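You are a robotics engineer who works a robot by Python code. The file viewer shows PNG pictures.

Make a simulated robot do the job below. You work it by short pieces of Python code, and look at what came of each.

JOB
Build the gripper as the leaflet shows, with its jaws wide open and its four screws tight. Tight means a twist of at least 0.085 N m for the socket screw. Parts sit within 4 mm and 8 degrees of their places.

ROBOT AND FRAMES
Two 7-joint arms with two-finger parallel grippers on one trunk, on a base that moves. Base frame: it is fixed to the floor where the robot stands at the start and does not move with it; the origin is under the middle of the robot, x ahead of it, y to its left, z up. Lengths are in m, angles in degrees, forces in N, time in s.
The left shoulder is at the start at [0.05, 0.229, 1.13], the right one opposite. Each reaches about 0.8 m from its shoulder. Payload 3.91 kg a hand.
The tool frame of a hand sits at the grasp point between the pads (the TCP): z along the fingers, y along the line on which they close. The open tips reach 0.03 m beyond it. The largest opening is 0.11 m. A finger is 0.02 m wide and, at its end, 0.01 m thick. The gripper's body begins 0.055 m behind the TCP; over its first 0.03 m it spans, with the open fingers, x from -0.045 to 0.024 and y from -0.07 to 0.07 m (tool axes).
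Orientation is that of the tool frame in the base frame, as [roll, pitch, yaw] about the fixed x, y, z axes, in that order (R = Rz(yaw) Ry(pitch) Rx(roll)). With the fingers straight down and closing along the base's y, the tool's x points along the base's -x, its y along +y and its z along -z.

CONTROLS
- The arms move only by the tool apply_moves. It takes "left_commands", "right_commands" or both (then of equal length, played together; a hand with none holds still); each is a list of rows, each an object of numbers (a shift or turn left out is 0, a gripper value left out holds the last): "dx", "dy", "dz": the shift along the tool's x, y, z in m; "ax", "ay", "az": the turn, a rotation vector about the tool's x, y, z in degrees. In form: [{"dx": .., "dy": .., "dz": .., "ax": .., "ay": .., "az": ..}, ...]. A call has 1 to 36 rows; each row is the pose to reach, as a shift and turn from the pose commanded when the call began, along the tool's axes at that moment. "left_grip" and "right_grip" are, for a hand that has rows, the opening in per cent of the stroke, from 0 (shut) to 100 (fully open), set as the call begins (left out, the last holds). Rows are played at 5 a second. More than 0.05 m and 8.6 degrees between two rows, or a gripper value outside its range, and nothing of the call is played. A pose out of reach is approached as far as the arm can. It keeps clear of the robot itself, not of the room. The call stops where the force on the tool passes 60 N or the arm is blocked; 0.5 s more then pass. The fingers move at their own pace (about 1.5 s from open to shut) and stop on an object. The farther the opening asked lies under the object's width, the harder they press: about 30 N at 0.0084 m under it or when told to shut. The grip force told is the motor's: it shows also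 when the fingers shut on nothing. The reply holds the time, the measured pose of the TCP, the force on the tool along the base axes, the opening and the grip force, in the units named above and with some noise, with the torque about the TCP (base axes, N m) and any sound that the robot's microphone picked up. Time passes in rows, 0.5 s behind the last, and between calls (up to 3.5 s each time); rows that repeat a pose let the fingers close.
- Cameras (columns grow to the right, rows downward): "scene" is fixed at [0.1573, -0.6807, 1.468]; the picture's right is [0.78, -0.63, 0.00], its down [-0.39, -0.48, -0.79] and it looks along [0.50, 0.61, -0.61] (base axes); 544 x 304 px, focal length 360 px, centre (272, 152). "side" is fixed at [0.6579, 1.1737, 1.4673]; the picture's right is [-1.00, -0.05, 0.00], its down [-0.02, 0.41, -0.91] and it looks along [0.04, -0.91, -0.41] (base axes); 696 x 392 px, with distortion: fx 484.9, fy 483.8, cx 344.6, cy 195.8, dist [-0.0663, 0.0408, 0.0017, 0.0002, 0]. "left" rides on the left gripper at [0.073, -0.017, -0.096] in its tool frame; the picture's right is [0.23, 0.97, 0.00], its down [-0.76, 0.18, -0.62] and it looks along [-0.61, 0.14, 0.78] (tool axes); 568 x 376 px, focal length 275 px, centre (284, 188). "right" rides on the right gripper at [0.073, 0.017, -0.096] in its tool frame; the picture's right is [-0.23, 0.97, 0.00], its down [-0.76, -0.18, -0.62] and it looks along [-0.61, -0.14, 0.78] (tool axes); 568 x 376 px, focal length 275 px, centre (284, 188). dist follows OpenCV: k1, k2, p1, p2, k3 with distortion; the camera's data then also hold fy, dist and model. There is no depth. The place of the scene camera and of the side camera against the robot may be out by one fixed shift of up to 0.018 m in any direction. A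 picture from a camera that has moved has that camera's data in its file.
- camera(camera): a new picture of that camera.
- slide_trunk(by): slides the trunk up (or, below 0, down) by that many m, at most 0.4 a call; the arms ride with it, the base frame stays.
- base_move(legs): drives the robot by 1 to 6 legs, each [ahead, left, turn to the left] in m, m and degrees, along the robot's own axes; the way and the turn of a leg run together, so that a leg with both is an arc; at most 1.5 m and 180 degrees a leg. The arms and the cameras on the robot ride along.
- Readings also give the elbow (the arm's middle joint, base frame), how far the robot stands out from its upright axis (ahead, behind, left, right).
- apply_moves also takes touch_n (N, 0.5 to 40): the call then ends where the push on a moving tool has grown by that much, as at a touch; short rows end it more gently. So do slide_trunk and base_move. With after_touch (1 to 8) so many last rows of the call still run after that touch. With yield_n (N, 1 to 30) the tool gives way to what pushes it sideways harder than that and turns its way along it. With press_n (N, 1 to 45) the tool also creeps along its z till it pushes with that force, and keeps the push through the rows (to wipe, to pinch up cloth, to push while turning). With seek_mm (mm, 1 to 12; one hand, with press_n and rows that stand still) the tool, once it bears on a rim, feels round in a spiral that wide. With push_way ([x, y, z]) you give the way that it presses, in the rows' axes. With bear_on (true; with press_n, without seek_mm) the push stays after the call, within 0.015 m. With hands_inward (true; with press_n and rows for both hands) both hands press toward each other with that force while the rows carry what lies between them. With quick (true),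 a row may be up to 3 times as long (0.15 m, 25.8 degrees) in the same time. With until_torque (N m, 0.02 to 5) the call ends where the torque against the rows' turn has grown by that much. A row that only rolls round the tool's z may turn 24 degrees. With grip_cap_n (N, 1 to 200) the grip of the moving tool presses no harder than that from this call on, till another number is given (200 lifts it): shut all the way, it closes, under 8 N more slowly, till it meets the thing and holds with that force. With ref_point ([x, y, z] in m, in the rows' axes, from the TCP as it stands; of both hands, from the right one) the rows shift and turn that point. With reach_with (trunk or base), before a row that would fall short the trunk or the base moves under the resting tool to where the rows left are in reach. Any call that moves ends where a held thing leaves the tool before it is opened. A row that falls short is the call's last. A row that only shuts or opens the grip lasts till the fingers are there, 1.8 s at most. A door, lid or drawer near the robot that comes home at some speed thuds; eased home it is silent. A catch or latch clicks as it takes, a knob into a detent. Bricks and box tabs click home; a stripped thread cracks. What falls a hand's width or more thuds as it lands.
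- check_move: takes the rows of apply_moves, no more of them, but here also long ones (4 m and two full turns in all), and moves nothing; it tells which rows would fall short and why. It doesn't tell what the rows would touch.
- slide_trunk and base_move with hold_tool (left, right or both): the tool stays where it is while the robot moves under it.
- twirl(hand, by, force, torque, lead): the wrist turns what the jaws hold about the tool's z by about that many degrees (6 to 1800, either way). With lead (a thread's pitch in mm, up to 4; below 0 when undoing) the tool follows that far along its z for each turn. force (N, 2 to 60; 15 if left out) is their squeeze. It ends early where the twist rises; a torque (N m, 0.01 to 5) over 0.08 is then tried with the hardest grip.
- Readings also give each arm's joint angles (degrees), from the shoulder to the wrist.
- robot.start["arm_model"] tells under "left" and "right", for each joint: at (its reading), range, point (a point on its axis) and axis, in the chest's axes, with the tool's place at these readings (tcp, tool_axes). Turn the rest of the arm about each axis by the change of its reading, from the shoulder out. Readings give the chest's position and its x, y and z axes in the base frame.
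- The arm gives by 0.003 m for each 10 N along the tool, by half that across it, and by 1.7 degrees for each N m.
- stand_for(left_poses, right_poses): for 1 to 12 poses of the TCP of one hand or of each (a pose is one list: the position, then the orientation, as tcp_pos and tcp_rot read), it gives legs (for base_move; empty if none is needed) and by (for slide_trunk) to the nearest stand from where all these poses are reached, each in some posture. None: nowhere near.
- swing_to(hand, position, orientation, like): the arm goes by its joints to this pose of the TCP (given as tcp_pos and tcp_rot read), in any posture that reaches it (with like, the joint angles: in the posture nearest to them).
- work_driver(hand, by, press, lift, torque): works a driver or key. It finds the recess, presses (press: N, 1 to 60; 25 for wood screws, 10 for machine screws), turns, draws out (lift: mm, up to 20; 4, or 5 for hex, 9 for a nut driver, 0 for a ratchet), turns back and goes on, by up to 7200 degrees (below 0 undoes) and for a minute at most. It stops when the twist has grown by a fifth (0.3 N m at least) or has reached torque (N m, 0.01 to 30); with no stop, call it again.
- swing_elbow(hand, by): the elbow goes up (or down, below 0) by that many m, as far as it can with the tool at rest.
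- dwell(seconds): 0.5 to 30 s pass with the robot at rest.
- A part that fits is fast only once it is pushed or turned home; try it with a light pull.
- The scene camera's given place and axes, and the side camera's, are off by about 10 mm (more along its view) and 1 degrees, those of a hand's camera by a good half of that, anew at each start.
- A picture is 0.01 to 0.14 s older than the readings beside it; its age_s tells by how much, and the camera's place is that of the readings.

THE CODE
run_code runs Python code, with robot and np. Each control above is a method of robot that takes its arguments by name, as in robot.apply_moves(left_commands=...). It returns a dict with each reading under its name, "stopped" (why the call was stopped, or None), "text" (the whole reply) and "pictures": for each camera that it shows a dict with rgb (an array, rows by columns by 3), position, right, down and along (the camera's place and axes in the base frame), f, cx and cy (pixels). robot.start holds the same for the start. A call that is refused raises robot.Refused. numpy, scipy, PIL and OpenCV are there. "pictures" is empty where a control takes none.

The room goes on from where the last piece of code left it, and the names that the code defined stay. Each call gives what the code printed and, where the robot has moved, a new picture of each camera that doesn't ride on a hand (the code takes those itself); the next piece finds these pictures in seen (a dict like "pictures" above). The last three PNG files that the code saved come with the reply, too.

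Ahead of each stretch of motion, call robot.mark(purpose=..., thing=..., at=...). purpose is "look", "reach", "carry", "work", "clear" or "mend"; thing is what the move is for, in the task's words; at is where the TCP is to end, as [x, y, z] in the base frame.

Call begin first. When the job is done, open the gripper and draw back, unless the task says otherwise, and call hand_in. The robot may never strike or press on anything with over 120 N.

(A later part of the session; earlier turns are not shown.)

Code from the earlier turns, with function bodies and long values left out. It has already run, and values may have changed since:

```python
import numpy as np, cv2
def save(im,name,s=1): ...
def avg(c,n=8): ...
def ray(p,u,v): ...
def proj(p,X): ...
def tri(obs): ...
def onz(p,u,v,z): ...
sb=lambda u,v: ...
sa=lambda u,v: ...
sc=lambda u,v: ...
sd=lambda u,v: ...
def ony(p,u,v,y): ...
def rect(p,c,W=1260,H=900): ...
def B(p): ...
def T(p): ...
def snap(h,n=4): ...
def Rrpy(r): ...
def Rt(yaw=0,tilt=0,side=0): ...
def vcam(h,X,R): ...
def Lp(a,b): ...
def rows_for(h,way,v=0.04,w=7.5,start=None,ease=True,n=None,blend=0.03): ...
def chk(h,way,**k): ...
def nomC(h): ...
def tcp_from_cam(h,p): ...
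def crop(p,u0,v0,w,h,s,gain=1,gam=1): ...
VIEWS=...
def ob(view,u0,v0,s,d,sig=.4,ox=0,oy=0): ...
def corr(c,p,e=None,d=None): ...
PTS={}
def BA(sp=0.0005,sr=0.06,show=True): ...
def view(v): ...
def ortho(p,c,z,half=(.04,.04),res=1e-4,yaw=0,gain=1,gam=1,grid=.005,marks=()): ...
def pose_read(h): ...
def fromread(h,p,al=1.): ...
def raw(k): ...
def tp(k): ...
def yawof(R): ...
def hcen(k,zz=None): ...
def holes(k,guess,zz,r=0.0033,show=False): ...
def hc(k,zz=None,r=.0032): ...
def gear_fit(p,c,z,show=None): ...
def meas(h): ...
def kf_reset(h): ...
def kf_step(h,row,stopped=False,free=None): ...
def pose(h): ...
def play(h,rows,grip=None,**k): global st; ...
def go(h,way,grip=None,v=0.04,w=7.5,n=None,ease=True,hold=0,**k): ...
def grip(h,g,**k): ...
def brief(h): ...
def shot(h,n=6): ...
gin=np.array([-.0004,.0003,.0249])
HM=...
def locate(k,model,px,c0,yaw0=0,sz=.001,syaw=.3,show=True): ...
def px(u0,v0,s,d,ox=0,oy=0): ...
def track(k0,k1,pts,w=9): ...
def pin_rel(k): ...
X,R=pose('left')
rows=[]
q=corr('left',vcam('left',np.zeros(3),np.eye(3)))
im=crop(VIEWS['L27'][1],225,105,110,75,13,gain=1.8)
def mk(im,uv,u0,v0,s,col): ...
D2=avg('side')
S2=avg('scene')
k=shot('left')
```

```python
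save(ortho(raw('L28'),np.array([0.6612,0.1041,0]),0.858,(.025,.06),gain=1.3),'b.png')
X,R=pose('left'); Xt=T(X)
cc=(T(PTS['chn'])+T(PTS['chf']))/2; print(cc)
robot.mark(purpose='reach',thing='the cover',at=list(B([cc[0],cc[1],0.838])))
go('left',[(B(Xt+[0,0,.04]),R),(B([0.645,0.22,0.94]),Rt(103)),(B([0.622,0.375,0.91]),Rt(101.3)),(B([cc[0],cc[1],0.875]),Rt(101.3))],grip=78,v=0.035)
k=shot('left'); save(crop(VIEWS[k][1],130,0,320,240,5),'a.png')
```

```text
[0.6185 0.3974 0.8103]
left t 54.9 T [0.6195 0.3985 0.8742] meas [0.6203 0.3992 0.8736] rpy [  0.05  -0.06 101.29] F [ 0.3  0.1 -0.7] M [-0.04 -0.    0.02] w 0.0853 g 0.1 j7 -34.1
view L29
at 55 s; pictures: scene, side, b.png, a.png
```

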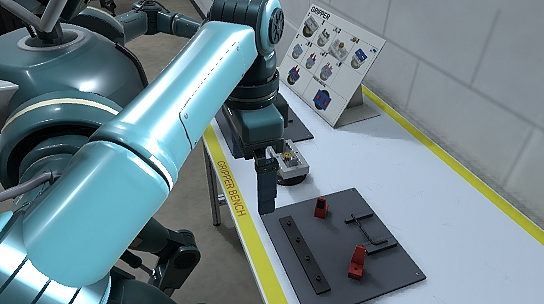

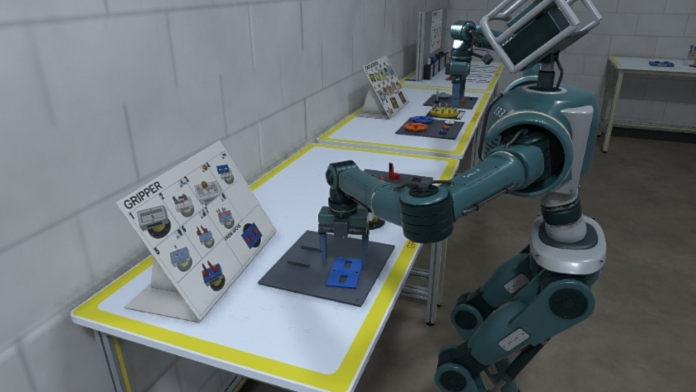

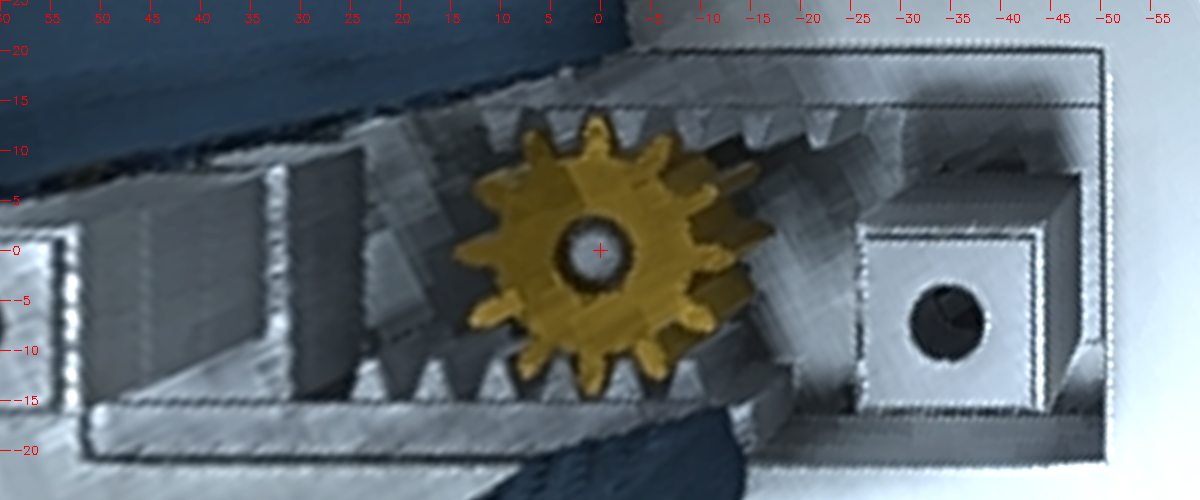

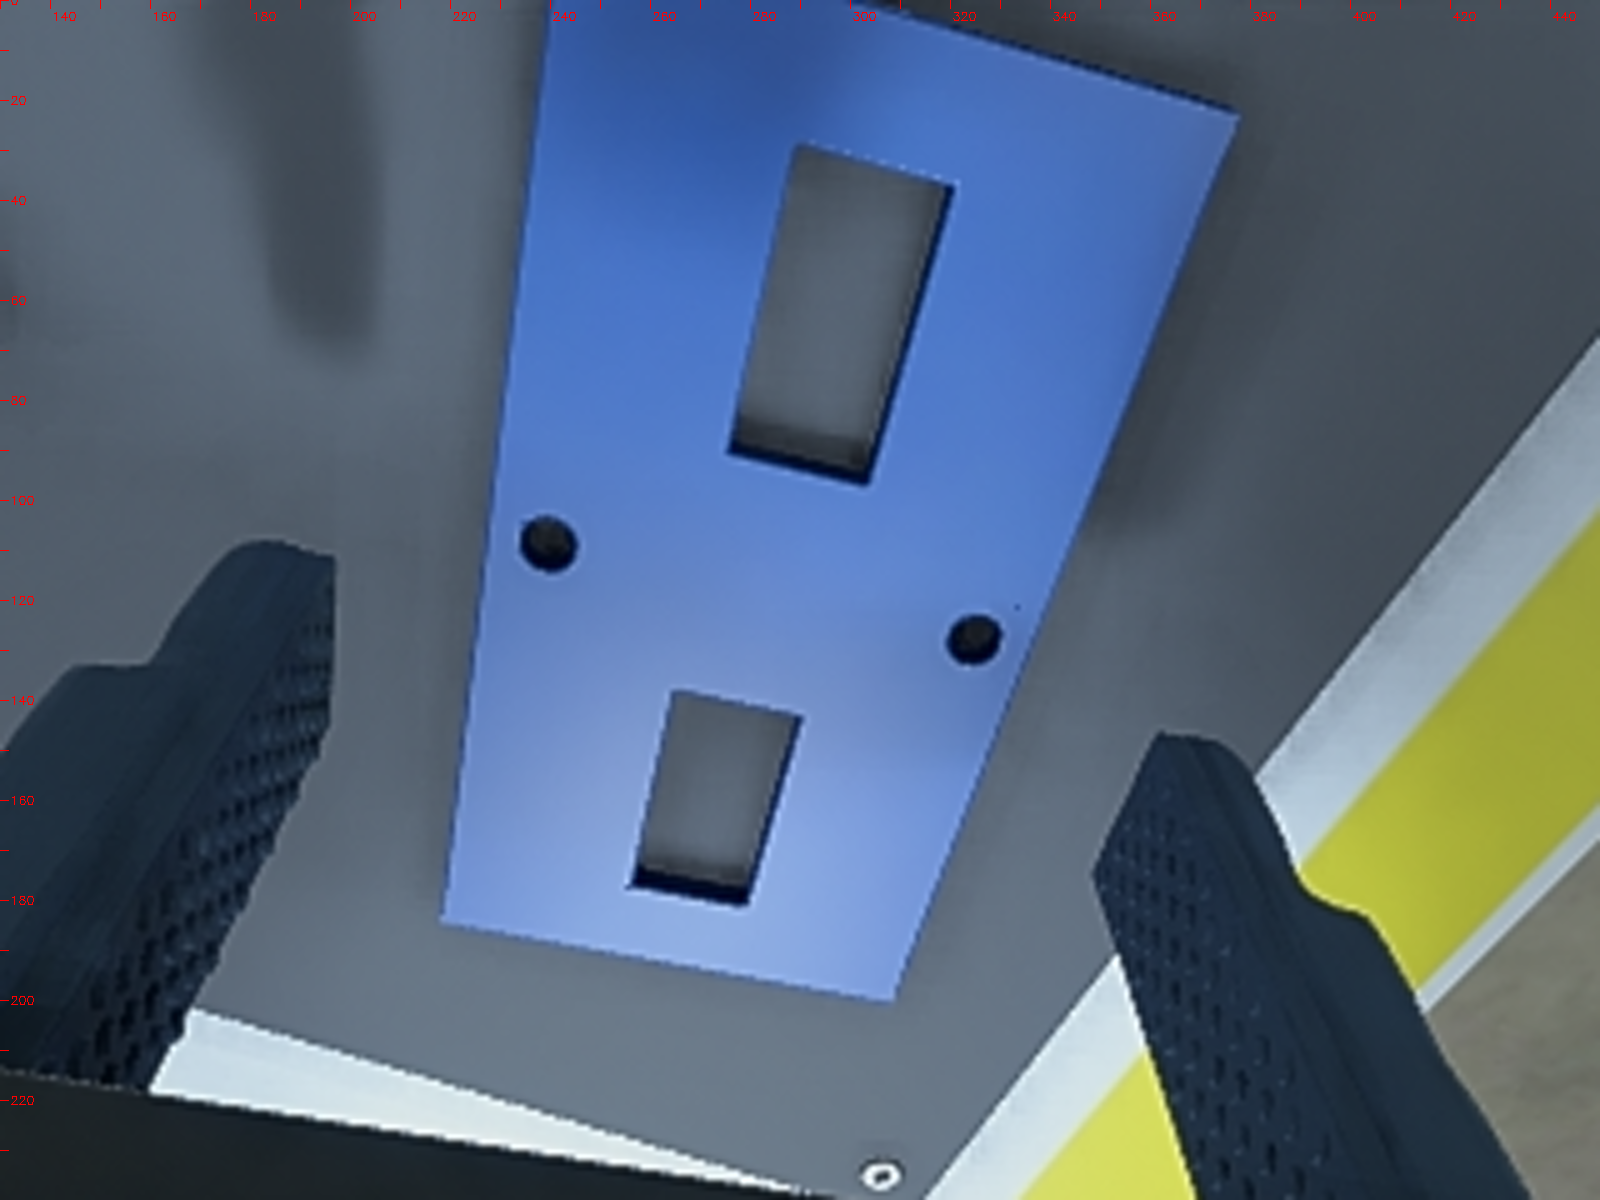

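```python
CM=dict(chf=(27.55,0,0),chn=(-27.55,0,0),cnr=(-35,-62.2,0),cfr=(35,-62.2,0),cfl=(35,62.2,0),cnl=(-35,62.2,0),s1nl=(-8.7,-16,0),s1fl=(8.7,-16,0),s1nr=(-8.7,-49,0),s1fr=(8.7,-49,0),s2fr=(8.7,16,0),s2nr=(-8.7,16,0),s2nl=(-8.7,49,0),s2fl=(8.7,49,0))
d=dict(chf=(549,544),chn=(975,640),cnr=(1242,116),cfl=(440,922),cnl=(894,1003),s1nl=(870,488),s1fl=(726,454),s1nr=(956,186),s1fr=(796,143),s2nl=(748,908),s2fl=(629,887),s2fr=(672,690),s2nr=(803,716))
c,y=locate('L29',CM,px(130,0,5,d),cc,11.4,sz=.002,syaw=2)
ob('L29',130,0,5,{k:v for k,v in d.items() if k in('chf','chn','cnr','cfl','cnl','s1nl','s1fr','s2nl','s2fr')},sig=.35); ob('L29',130,0,5,dict(mnl=(881,1176)))
R=Rt(90+y)
go('left',[(B([c[0],c[1],0.846]),R)],v=0.015)
go('left',[(B([c[0],c[1],0.832]),R)],v=0.002,touch_n=3,ease=False)
k=shot('left'); save(crop(VIEWS[k][1],130,0,320,240,5),'a.png')
```

```text
locate [ 0.6174  0.3973  0.8098 10.7403] res px {'chf': [0.0, 0.1], 'chn': [-0.1, 0.1], 'cnr': [-0.2, -0.4], 'cfl': [0.3, 0.2], 'cnl': [-0.7, 0.3], 's1nl': [-0.2, -0.1], 's1fl': [0.3, -0.1], 's1nr': [0.1, 0.2], 's1fr': [0.1, -0.1], 's2nl': [-0.3, 0.1], 's2fl': [0.3, -0.1], 's2fr': [0.5, -0.0], 's2nr': [-0.2, 0.2]}
left t 55.9 T [0.6174 0.3973 0.846 ] meas [0.6174 0.3973 0.846 ] rpy [ -0.05   0.04 100.77] F [ 0.3 -0.2 -1.3] M [ 0.    0.   -0.01] w 0.0853 g 0.0 j7 -33.9
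left t 57.8 T [0.6176 0.3968 0.8384] meas [0.618  0.3956 0.8384] rpy [ -0.05   0.06 100.76] F [-0.5 -0.7  0.4] M [0.01 0.   0.06] w 0.0853 g 0.1 j7 -33.9
   ["stopped in row 7 (left hand): the force on the tool changed by as much as was asked; the commanded pose now lies on the row's line, as far along as the tool got"]
view L30
at 58 s; pictures: scene, side, a.png
```

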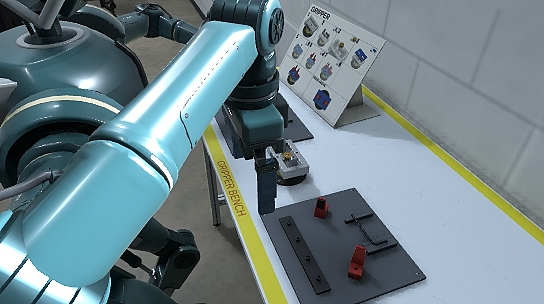

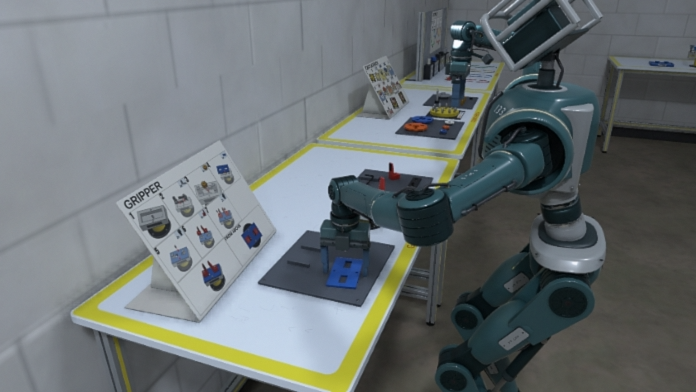

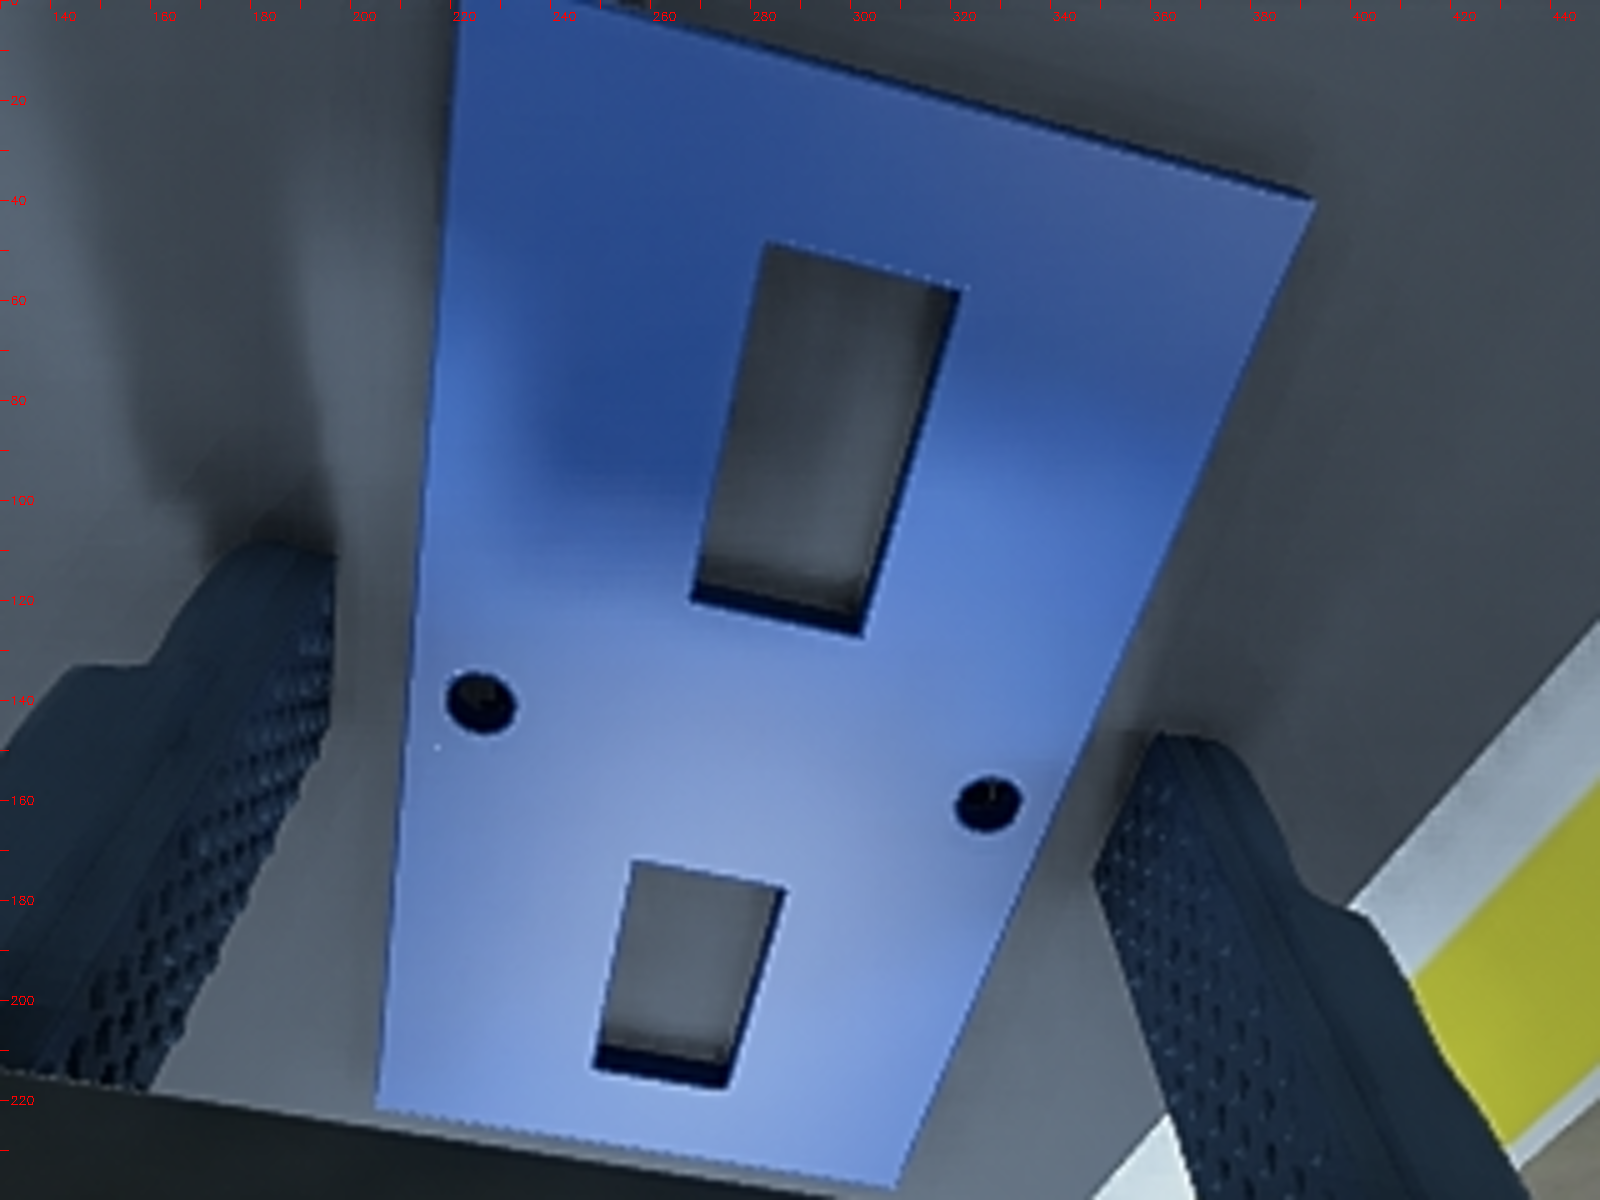

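```python
play('left',[{'dz':-.0006}]*3,grip=0)
k=shot('left')
ref30=px(130,0,5,dict(chf=(481,703),chn=(988,804),cnr=(1317,201),cfl=(375,1107),cnl=(896,1190),s1nl=(863,638),s1fl=(689,602),s1nr=(964,290),s1fr=(765,240),s2nl=(727,1090),s2fl=(592,1069),s2fr=(634,860),s2nr=(788,889)))
c30,y30=locate('L30',CM,ref30,c,10.7,sz=.002,syaw=2)
c,y=locate(k,CM,track('L30',k,ref30,6),c30,10.7,sz=.002,syaw=2)
X,R=pose('left'); print('in hand',R.T@(B(c)-X),y+90-yawof(R)); kC=k
save(crop(VIEWS[k][1],130,0,320,240,4),'a.png')
```

```text
left t 59.0 T [0.6177 0.3966 0.8388] meas [0.618  0.3959 0.8386] rpy [ -0.07   0.08 100.63] F [ 0.5 -0.   0.4] M [-0.01 -0.03 -0.02] w 0.0695 g 29.6 j7 -34.4
view L31
locate [ 0.6173  0.3985  0.8103 10.7763] res px {'chf': [0.1, 0.1], 'chn': [0.1, 0.0], 'cnr': [-0.1, -0.1], 'cfl': [0.1, 0.4], 'cnl': [-0.4, -0.2], 's1nl': [-0.4, -0.3], 's1fl': [0.3, -0.4], 's1nr': [-0.0, 0.1], 's1fr': [0.2, 0.1], 's2nl': [-0.1, 0.2], 's2fl': [0.0, 0.1], 's2fr': [0.3, 0.2], 's2nr': [-0.3, -0.1]}
locate [ 0.6173  0.3982  0.8107 10.6309] res px {'chf': [0.1, 0.1], 'chn': [0.1, 0.1], 'cnr': [0.0, -0.1], 'cfl': [0.3, 0.3], 'cnl': [-0.6, -0.3], 's1nl': [-0.4, -0.2], 's1fl': [0.2, -0.3], 's1nr': [-0.0, 0.1], 's1fr': [0.1, -0.1], 's2nl': [-0.1, 0.3], 's2fl': [-0.1, 0.1], 's2fr': [0.3, 0.1], 's2nr': [-0.3, -0.1]}
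in hand [-0.0017  0.0001  0.0281] 0.003879337613483358
at 59 s; pictures: scene, side, a.png
```

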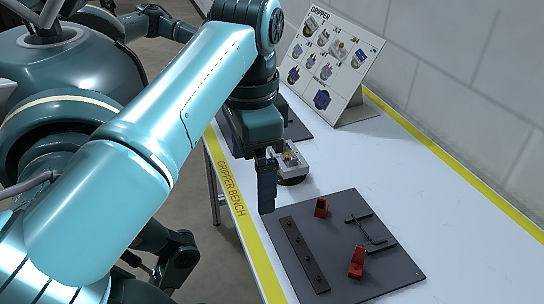

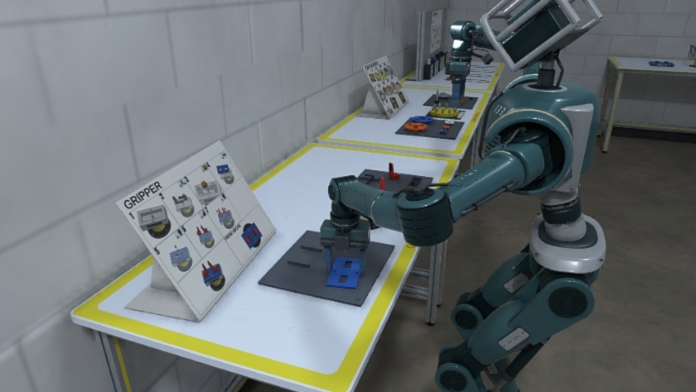

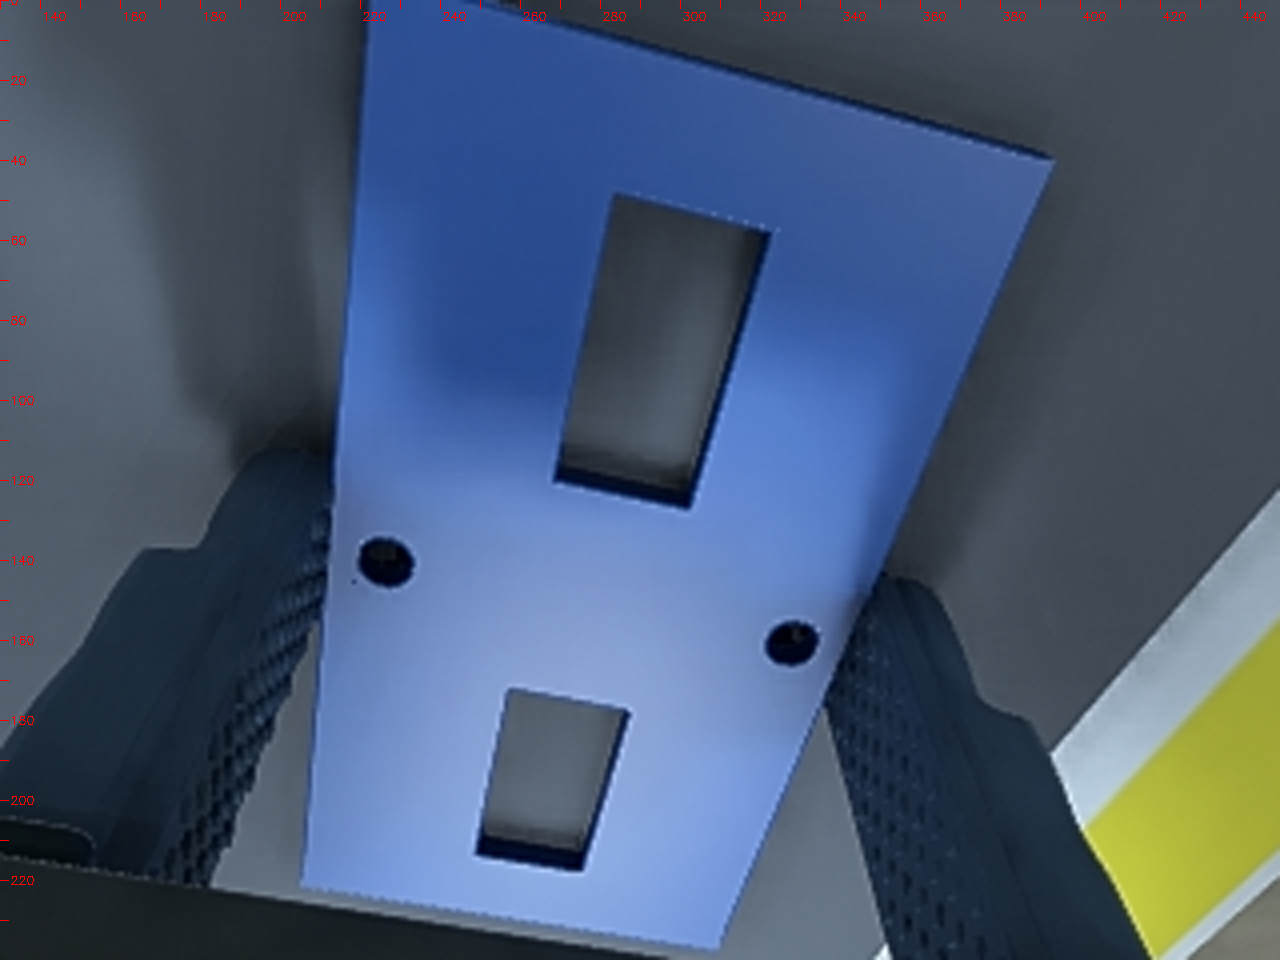

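```python
cin=np.array([-.0017,.0001,.0281]); H0=np.array([0.6615,0.1038,0.859]); Rc=Rt(90)
X,R=pose('left'); Xt=T(X); off=T(Rc@cin); tg=np.array([H0[0]-off[0],H0[1]-off[1],0])
robot.mark(purpose='carry',thing='the cover',at=list(B(tg+[0,0,0.892])))
go('left',[(B(Xt+[0,0,.02]),R),(B([0.632,0.31,0.915]),Rt(97)),(B([0.648,0.2,0.932]),Rt(92)),(B(tg+[0,0.01,0.93]),Rc),(B(tg+[0,0,0.918]),Rc)],v=0.028)
k=shot('left'); save(crop(VIEWS[k][1],170,0,260,240,6,gain=1.2),'a.png')
c,y=locate(k,CM,track(kC,k,track('L30',kC,ref30,6),4),T(pose('left')[0]+Rc@cin),0,sz=.002,syaw=2)
X,R=pose('left'); print('in hand',R.T@(B(c)-X),y+90-yawof(R))
```

```text
left t 62.1 T [0.6619 0.1022 0.9172] meas [0.6622 0.1022 0.9165] rpy [ 0.   -0.04 90.04] F [-0.7  0.2 -1.4] M [-0.03 -0.02 -0.03] w 0.0695 g 29.6 j7 -18.1
view L32
locate [ 0.6372  0.1314  0.8628 -6.3861] res px {'chf': [-141.2, -71.8], 'chn': [186.6, 18.4], 'cnr': [-200.5, 96.1], 'cfl': [-240.2, -41.1], 'cnl': [208.4, 33.9], 's1nl': [17.7, -79.5], 's1fl': [53.5, -237.5], 's1nr': [28.3, 53.3], 's1fr': [48.2, 20.9], 's2nl': [-76.2, -22.4], 's2fl': [154.7, -24.6], 's2fr': [62.9, 208.0], 's2nr': [-58.4, 42.8]}
in hand [-0.0292  0.0247  0.0544] -6.425218683005113
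at 62 s; pictures: scene, side, a.png
```

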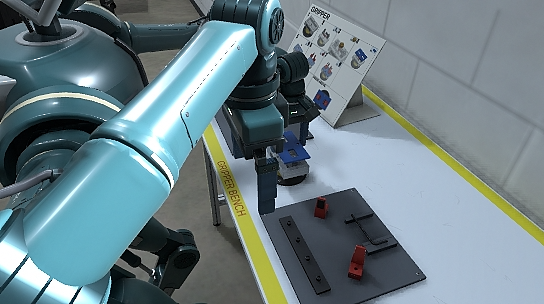

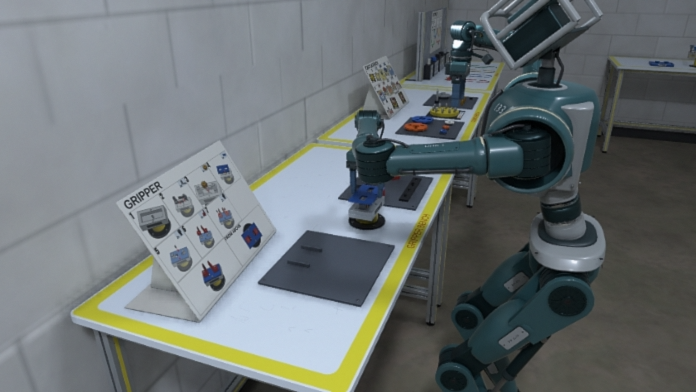

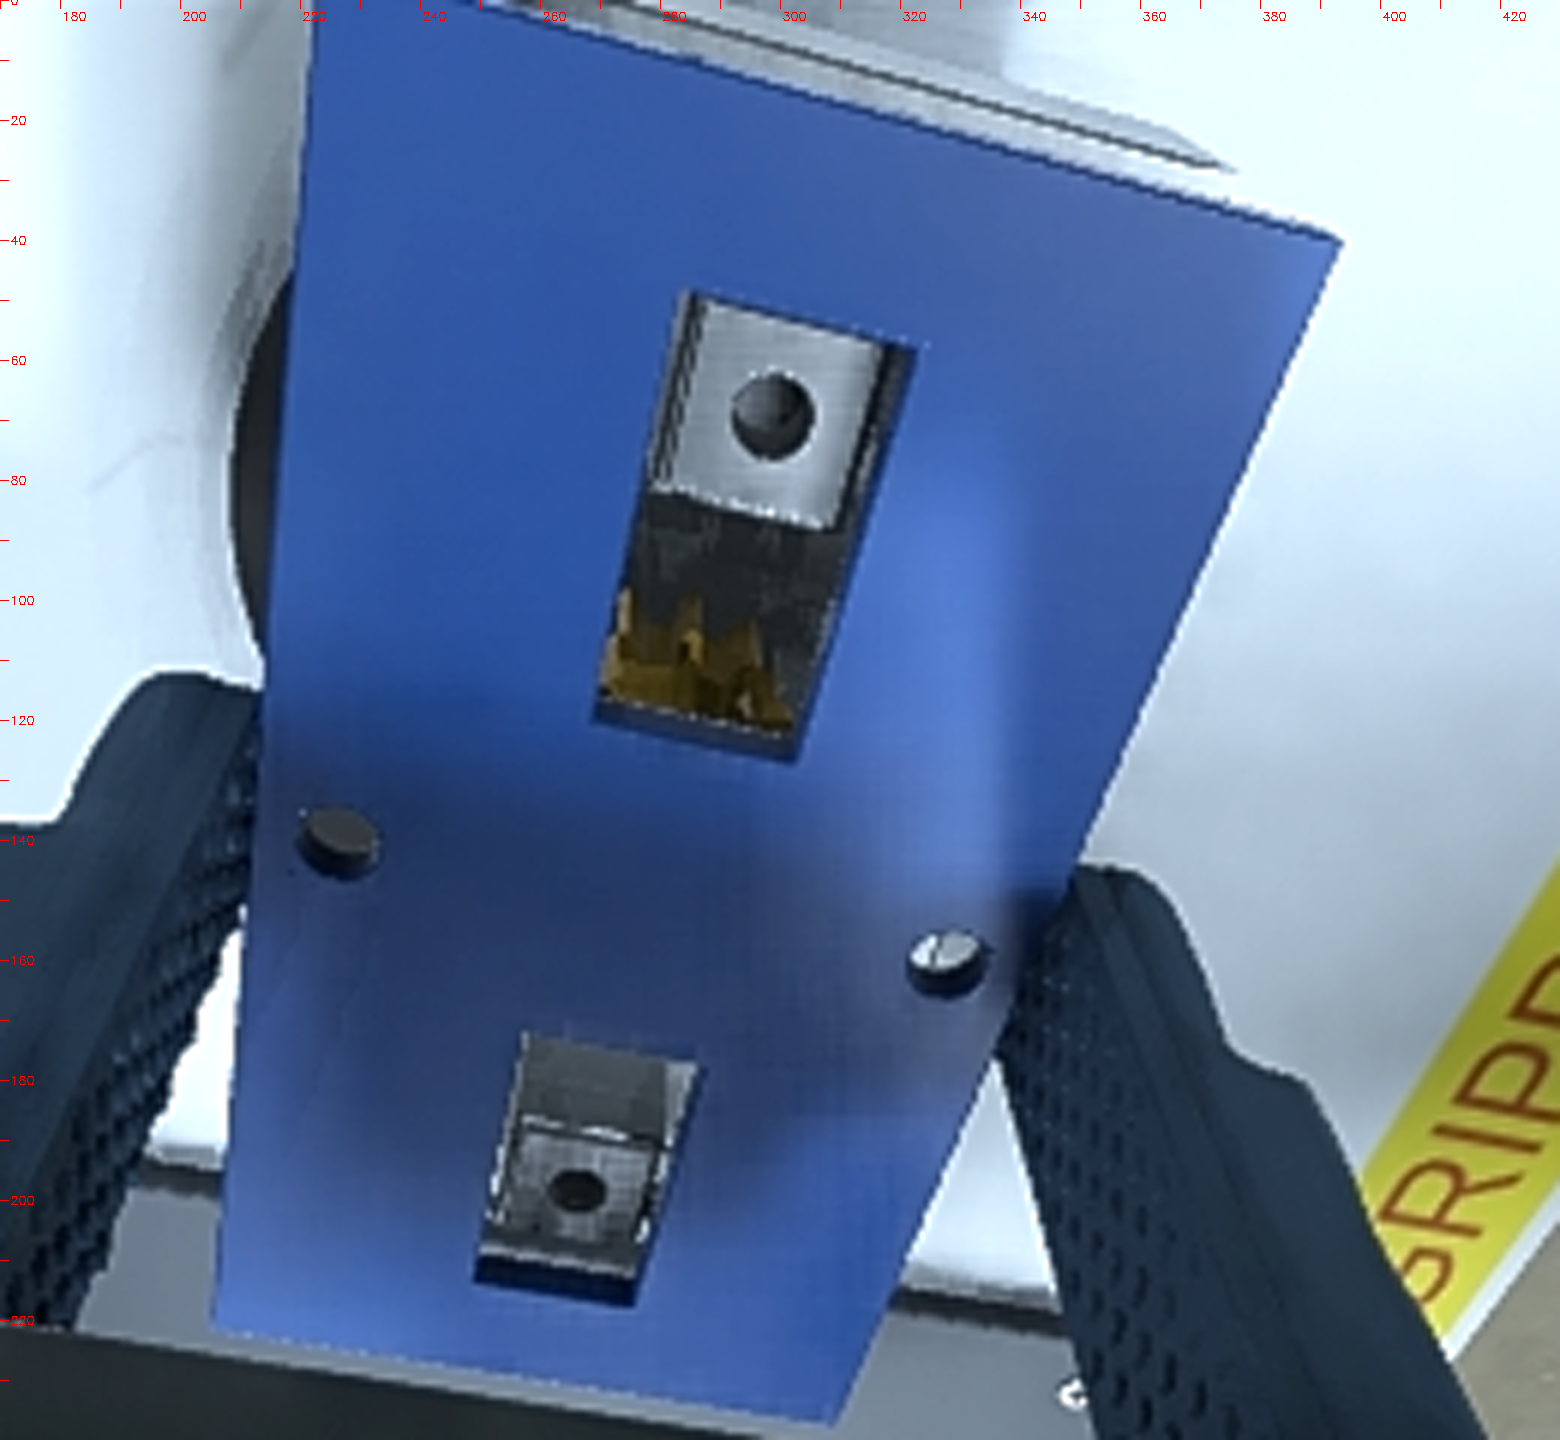

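```python
d=dict(chf=(340,845),chn=(948,964),cnr=(1344,242),cfl=(211,1329),cnl=(835,1428),s1nl=(797,765),s1fl=(588,721),s1nr=(920,348),s1fr=(681,287),s2nl=(633,1307),s2fl=(472,1282),s2fr=(524,1031),s2nr=(707,1065))
c,y=locate('L32',CM,px(170,0,6,d),T(X+Rc@cin),0,sz=.002,syaw=2); print('in hand',R.T@(B(c)-X))
HM['pL']=(0,40.4,21.9);HM['pR']=(0,-40.4,21.9)
ch,yh=locate('L32',HM,px(170,0,6,dict(pR=(773,416),pL=(577,1190),onr=(1240,172))),H0,sz=.0007)
print('cover rel',c-ch,y-yh)
```

```text
locate [0.6618 0.1039 0.889  0.008 ] res px {'chf': [-0.1, -0.2], 'chn': [0.0, 0.1], 'cnr': [-0.1, -0.3], 'cfl': [0.1, 0.1], 'cnl': [-0.2, -0.4], 's1nl': [-0.2, -0.2], 's1fl': [0.4, -0.2], 's1nr': [-0.1, 0.1], 's1fr': [0.2, 0.2], 's2nl': [-0.0, 0.3], 's2fl': [-0.1, 0.1], 's2fr': [0.1, 0.3], 's2nr': [-0.3, 0.2]}
in hand [-0.0017  0.0001  0.0281]
locate [ 0.6611  0.1038  0.8596 -0.0681] res px {'pR': [0.4, -0.1], 'pL': [0.0, 0.1], 'onr': [-0.4, 0.0]}
cover rel [0.0007 0.     0.0294] 0.07611725116784374
at 62 s; pictures: none, as the robot has not moved
```

```python
Xt=T(X)
go('left',[(B(Xt+[-.0007,0,-.002]),R),(B(Xt+[-.0007,0,-.027]),R)],v=0.0025,touch_n=5,ease=False)
k=shot('left'); save(crop(VIEWS[k][1],170,0,260,240,6,gain=1.2),'a.png')
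```

```text
left t 63.3 T [0.6609 0.1019 0.912 ] meas [0.6604 0.1014 0.912 ] rpy [-0.03 -0.06 90.04] F [-0.9  1.1  0.3] M [-0.02  0.02 -0.01] w 0.0695 g 29.9 j7 -18.0
   ["stopped in row 4 (left hand): the force on the tool changed by as much as was asked; the commanded pose now lies on the row's line, as far along as the tool got"]
view L33
at 63 s; pictures: scene, side, a.png
```

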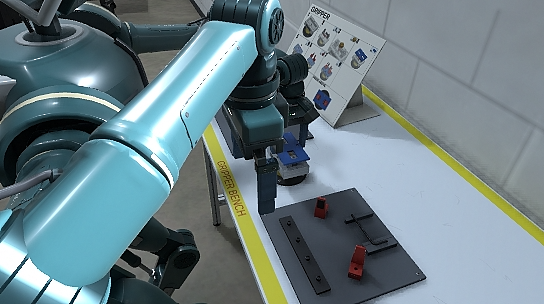

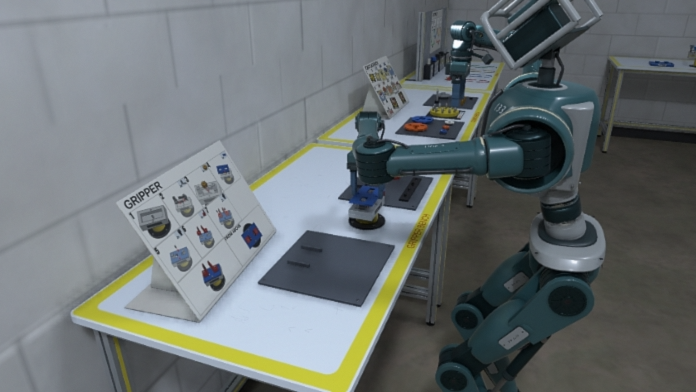

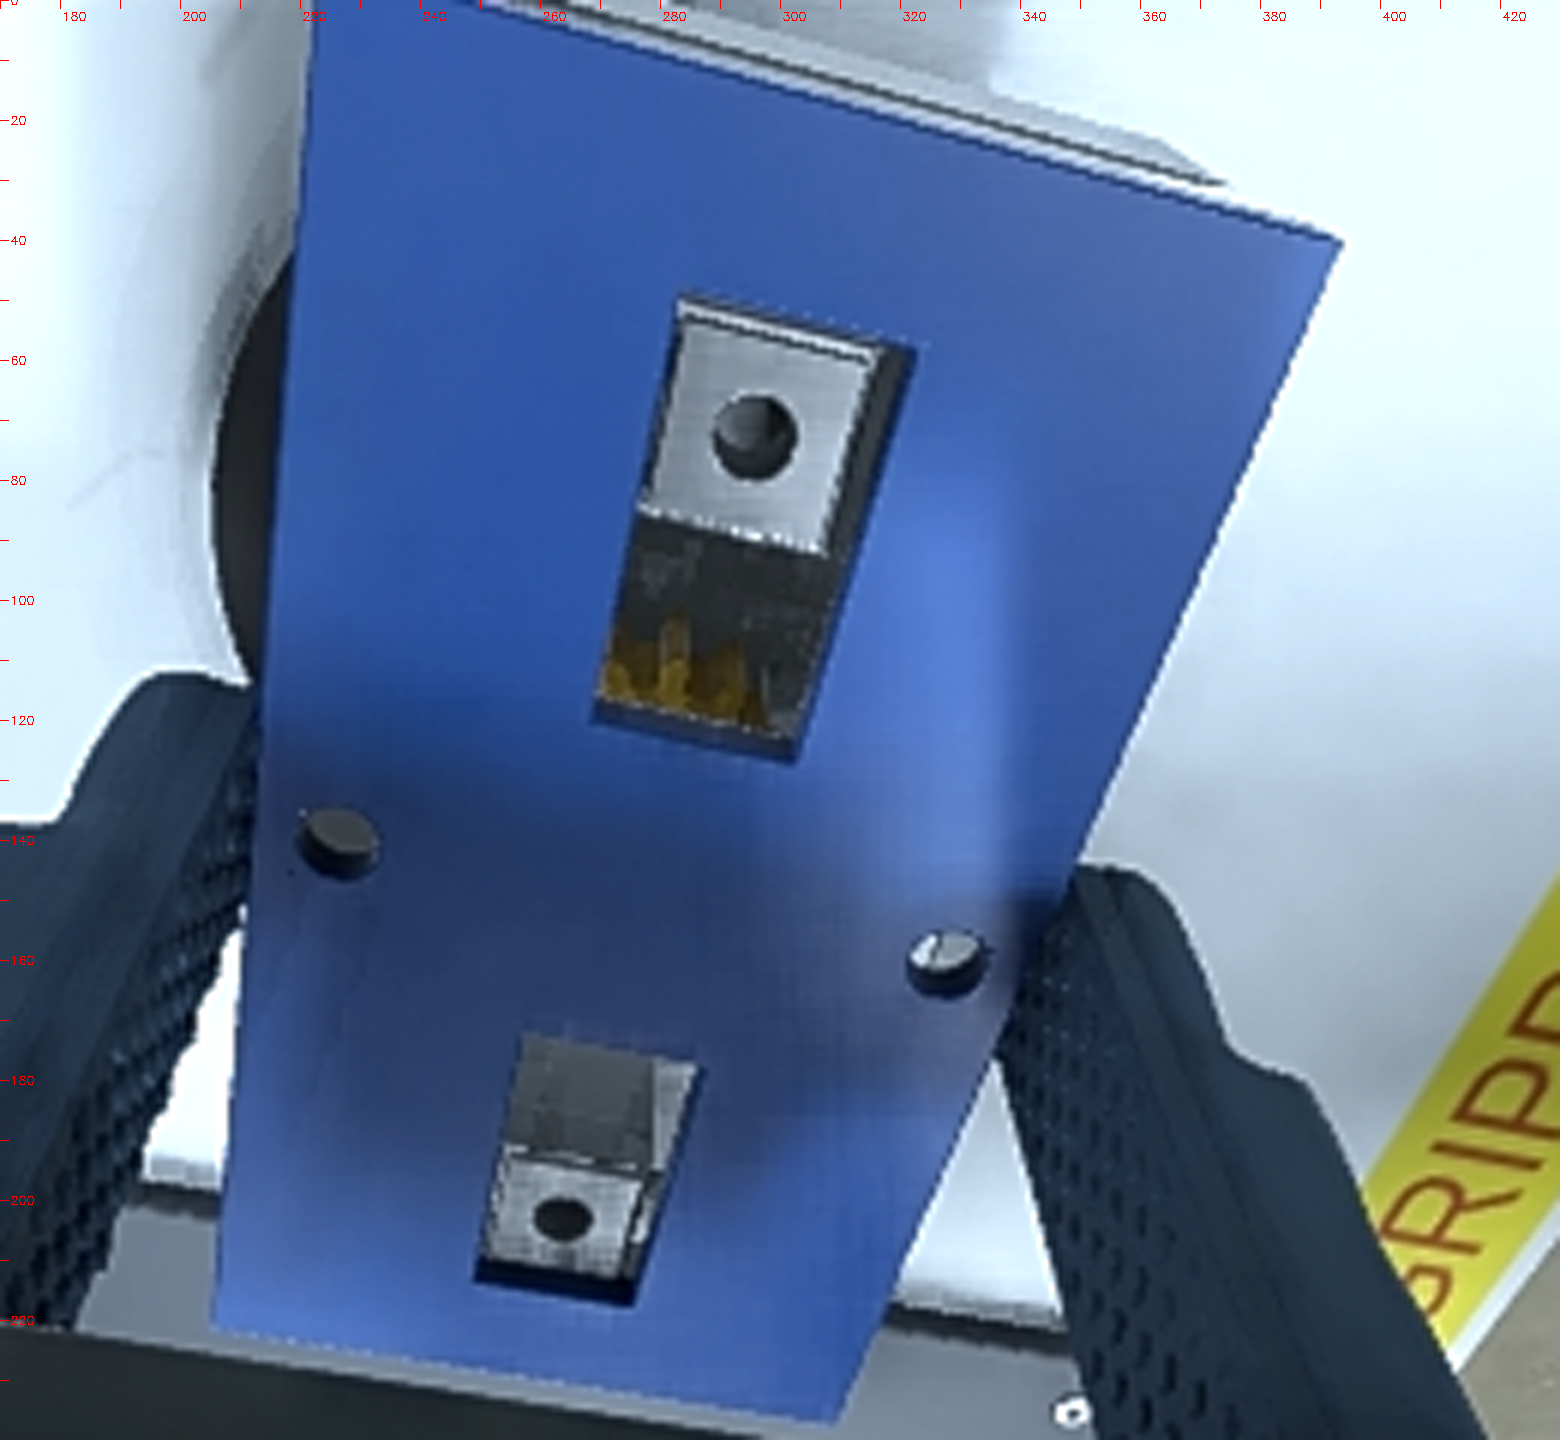

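```python
X,R=pose('left'); c=T(X+R@cin)
ch,yh=locate('L33',HM,px(170,0,6,dict(pR=(755,437),pL=(563,1219),onr=(1234,185))),H0,sz=.0007)
print('cover rel',c-ch,yawof(R)-90-yh)
save(ortho(raw('L33'),c,c[2]-.005,(.02,.06),gain=1.3,res=8e-5),'a.png')
```

```text
locate [0.6615 0.1042 0.8589 0.0558] res px {'pR': [0.4, -0.1], 'pL': [-0.2, 0.2], 'onr': [-0.3, -0.1]}
cover rel [-0.0006 -0.0006  0.025 ] -0.013241337614821068
at 63 s; pictures: a.png
```

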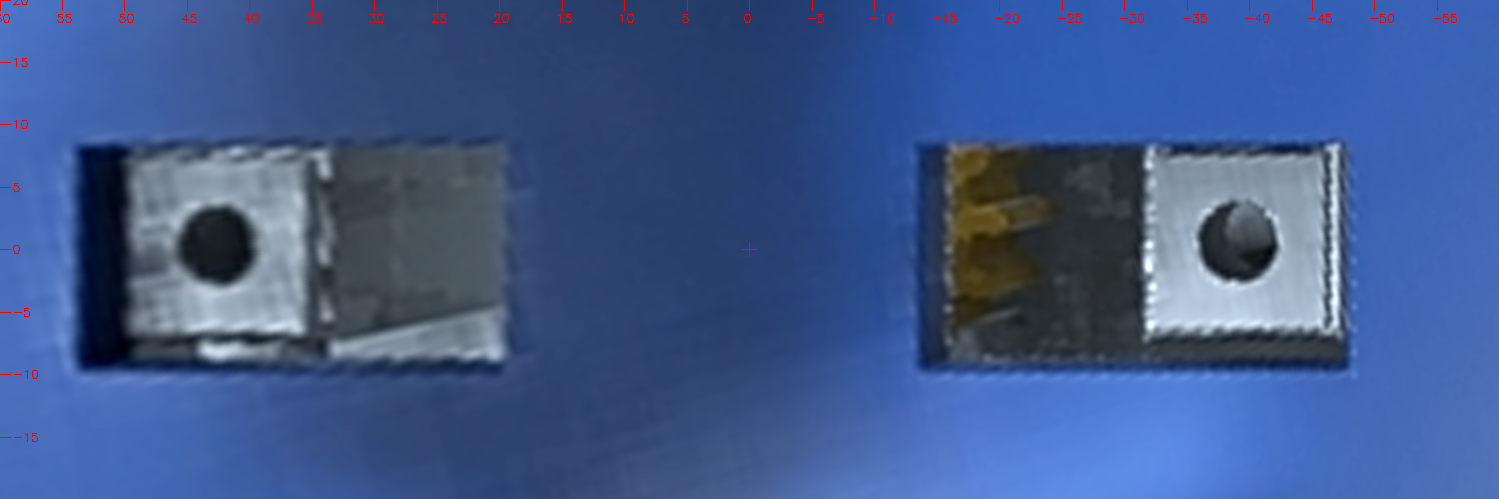

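```python
Xt=T(X); s=np.array([.0005,.0007,0])
rows=rows_for('left',[(B(Xt+s+[0,0,.0005]),R)],n=1,ease=False)*2+rows_for('left',[(B(Xt+s+[0,0,-.022]),R)],n=10,ease=False,start=None)
for r_ in rows[2:]:
    r_['dx']=rows[0]['dx']; r_['dy']=rows[0]['dy']
play('left',rows,touch_n=6)
k=shot('left'); save(crop(VIEWS[k][1],170,0,260,240,6,gain=1.2),'a.png')
```

```text
left t 66.1 T [0.6613 0.1026 0.891 ] meas [0.6609 0.1025 0.8919] rpy [-0.08 -0.09 90.05] F [ 0.3 -0.   2.1] M [ 0.11  0.08 -0.01] w 0.0695 g 29.7 j7 -18.2
view L34
at 66 s; pictures: scene, side, a.png
```

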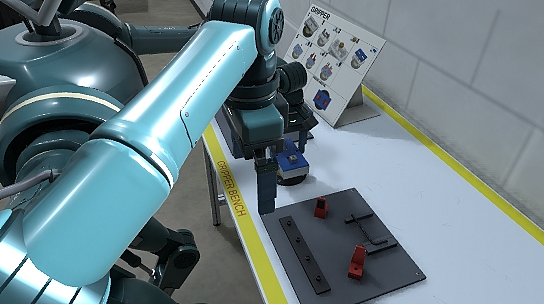

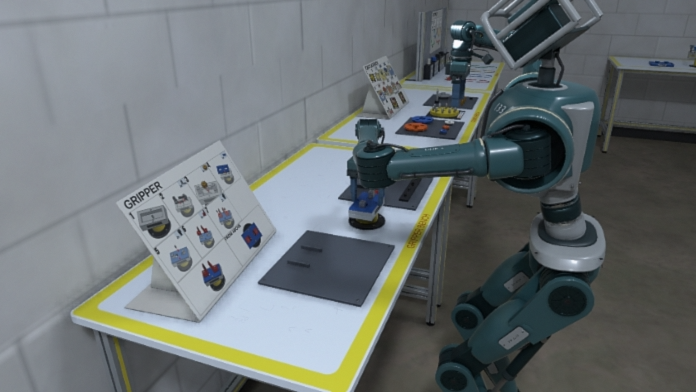

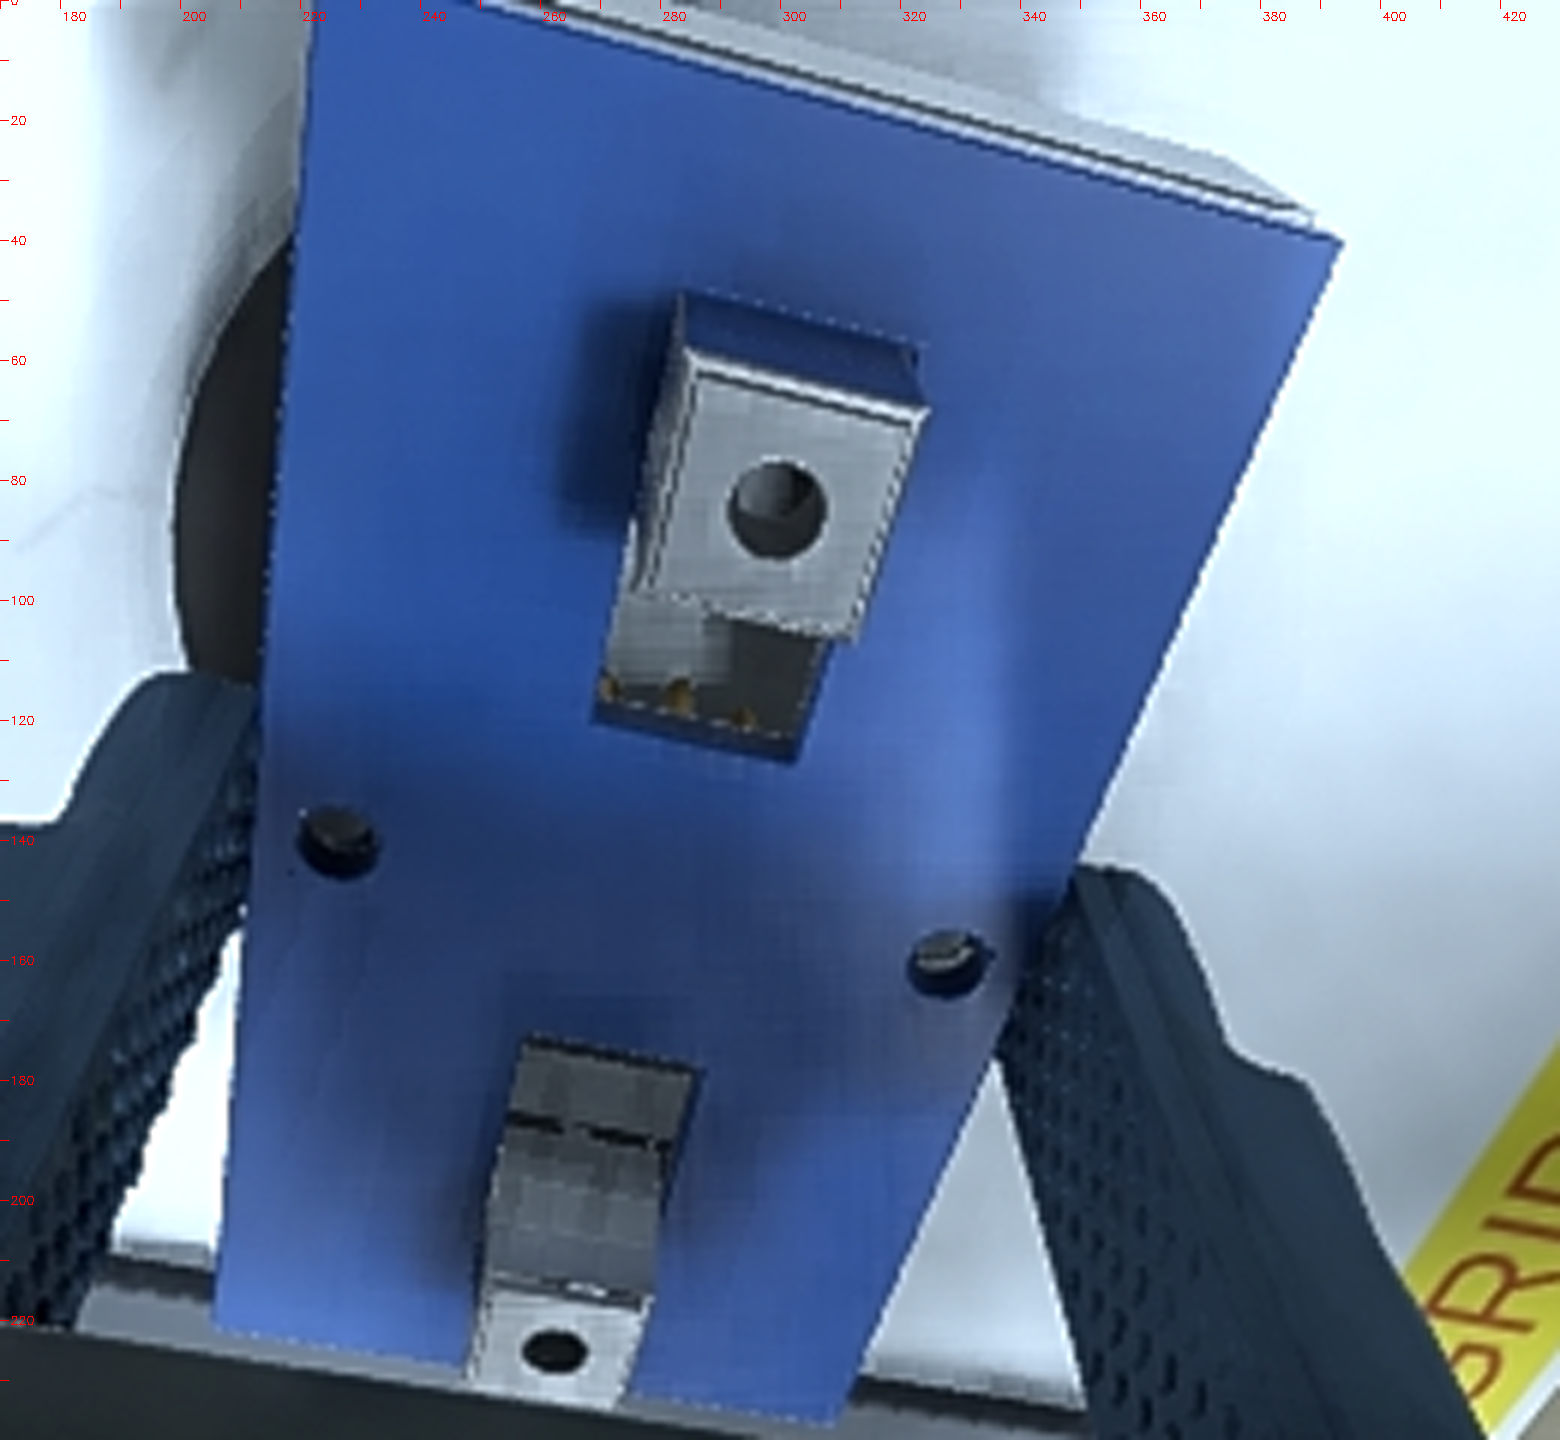

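```python
X,R=pose('left'); c=T(X+R@cin)
ch,yh=locate('L34',HM,px(170,0,6,dict(pR=(778,509),pL=(554,1351),onr=(1321,216))),H0,sz=.001)
print('cover rel',c-ch,yawof(R)-90-yh)
save(np.vstack([ortho(raw('L34'),c,c[2]-.005,(.04,.07),gain=1.3)]),'a.png')
D2=avg('side'); S2=avg('scene')
save(np.hstack([crop(D2,340,180,55,55,14),crop(S2,262,130,55,55,14)]),'b.png')
```

```text
locate [ 0.6617  0.1036  0.8581 -0.0694] res px {'pR': [0.1, -0.1], 'pL': [0.0, 0.3], 'onr': [-0.1, 0.0]}
cover rel [-0.0005  0.0007  0.0048] 0.11556212479429216
at 66 s; pictures: a.png, b.png
```

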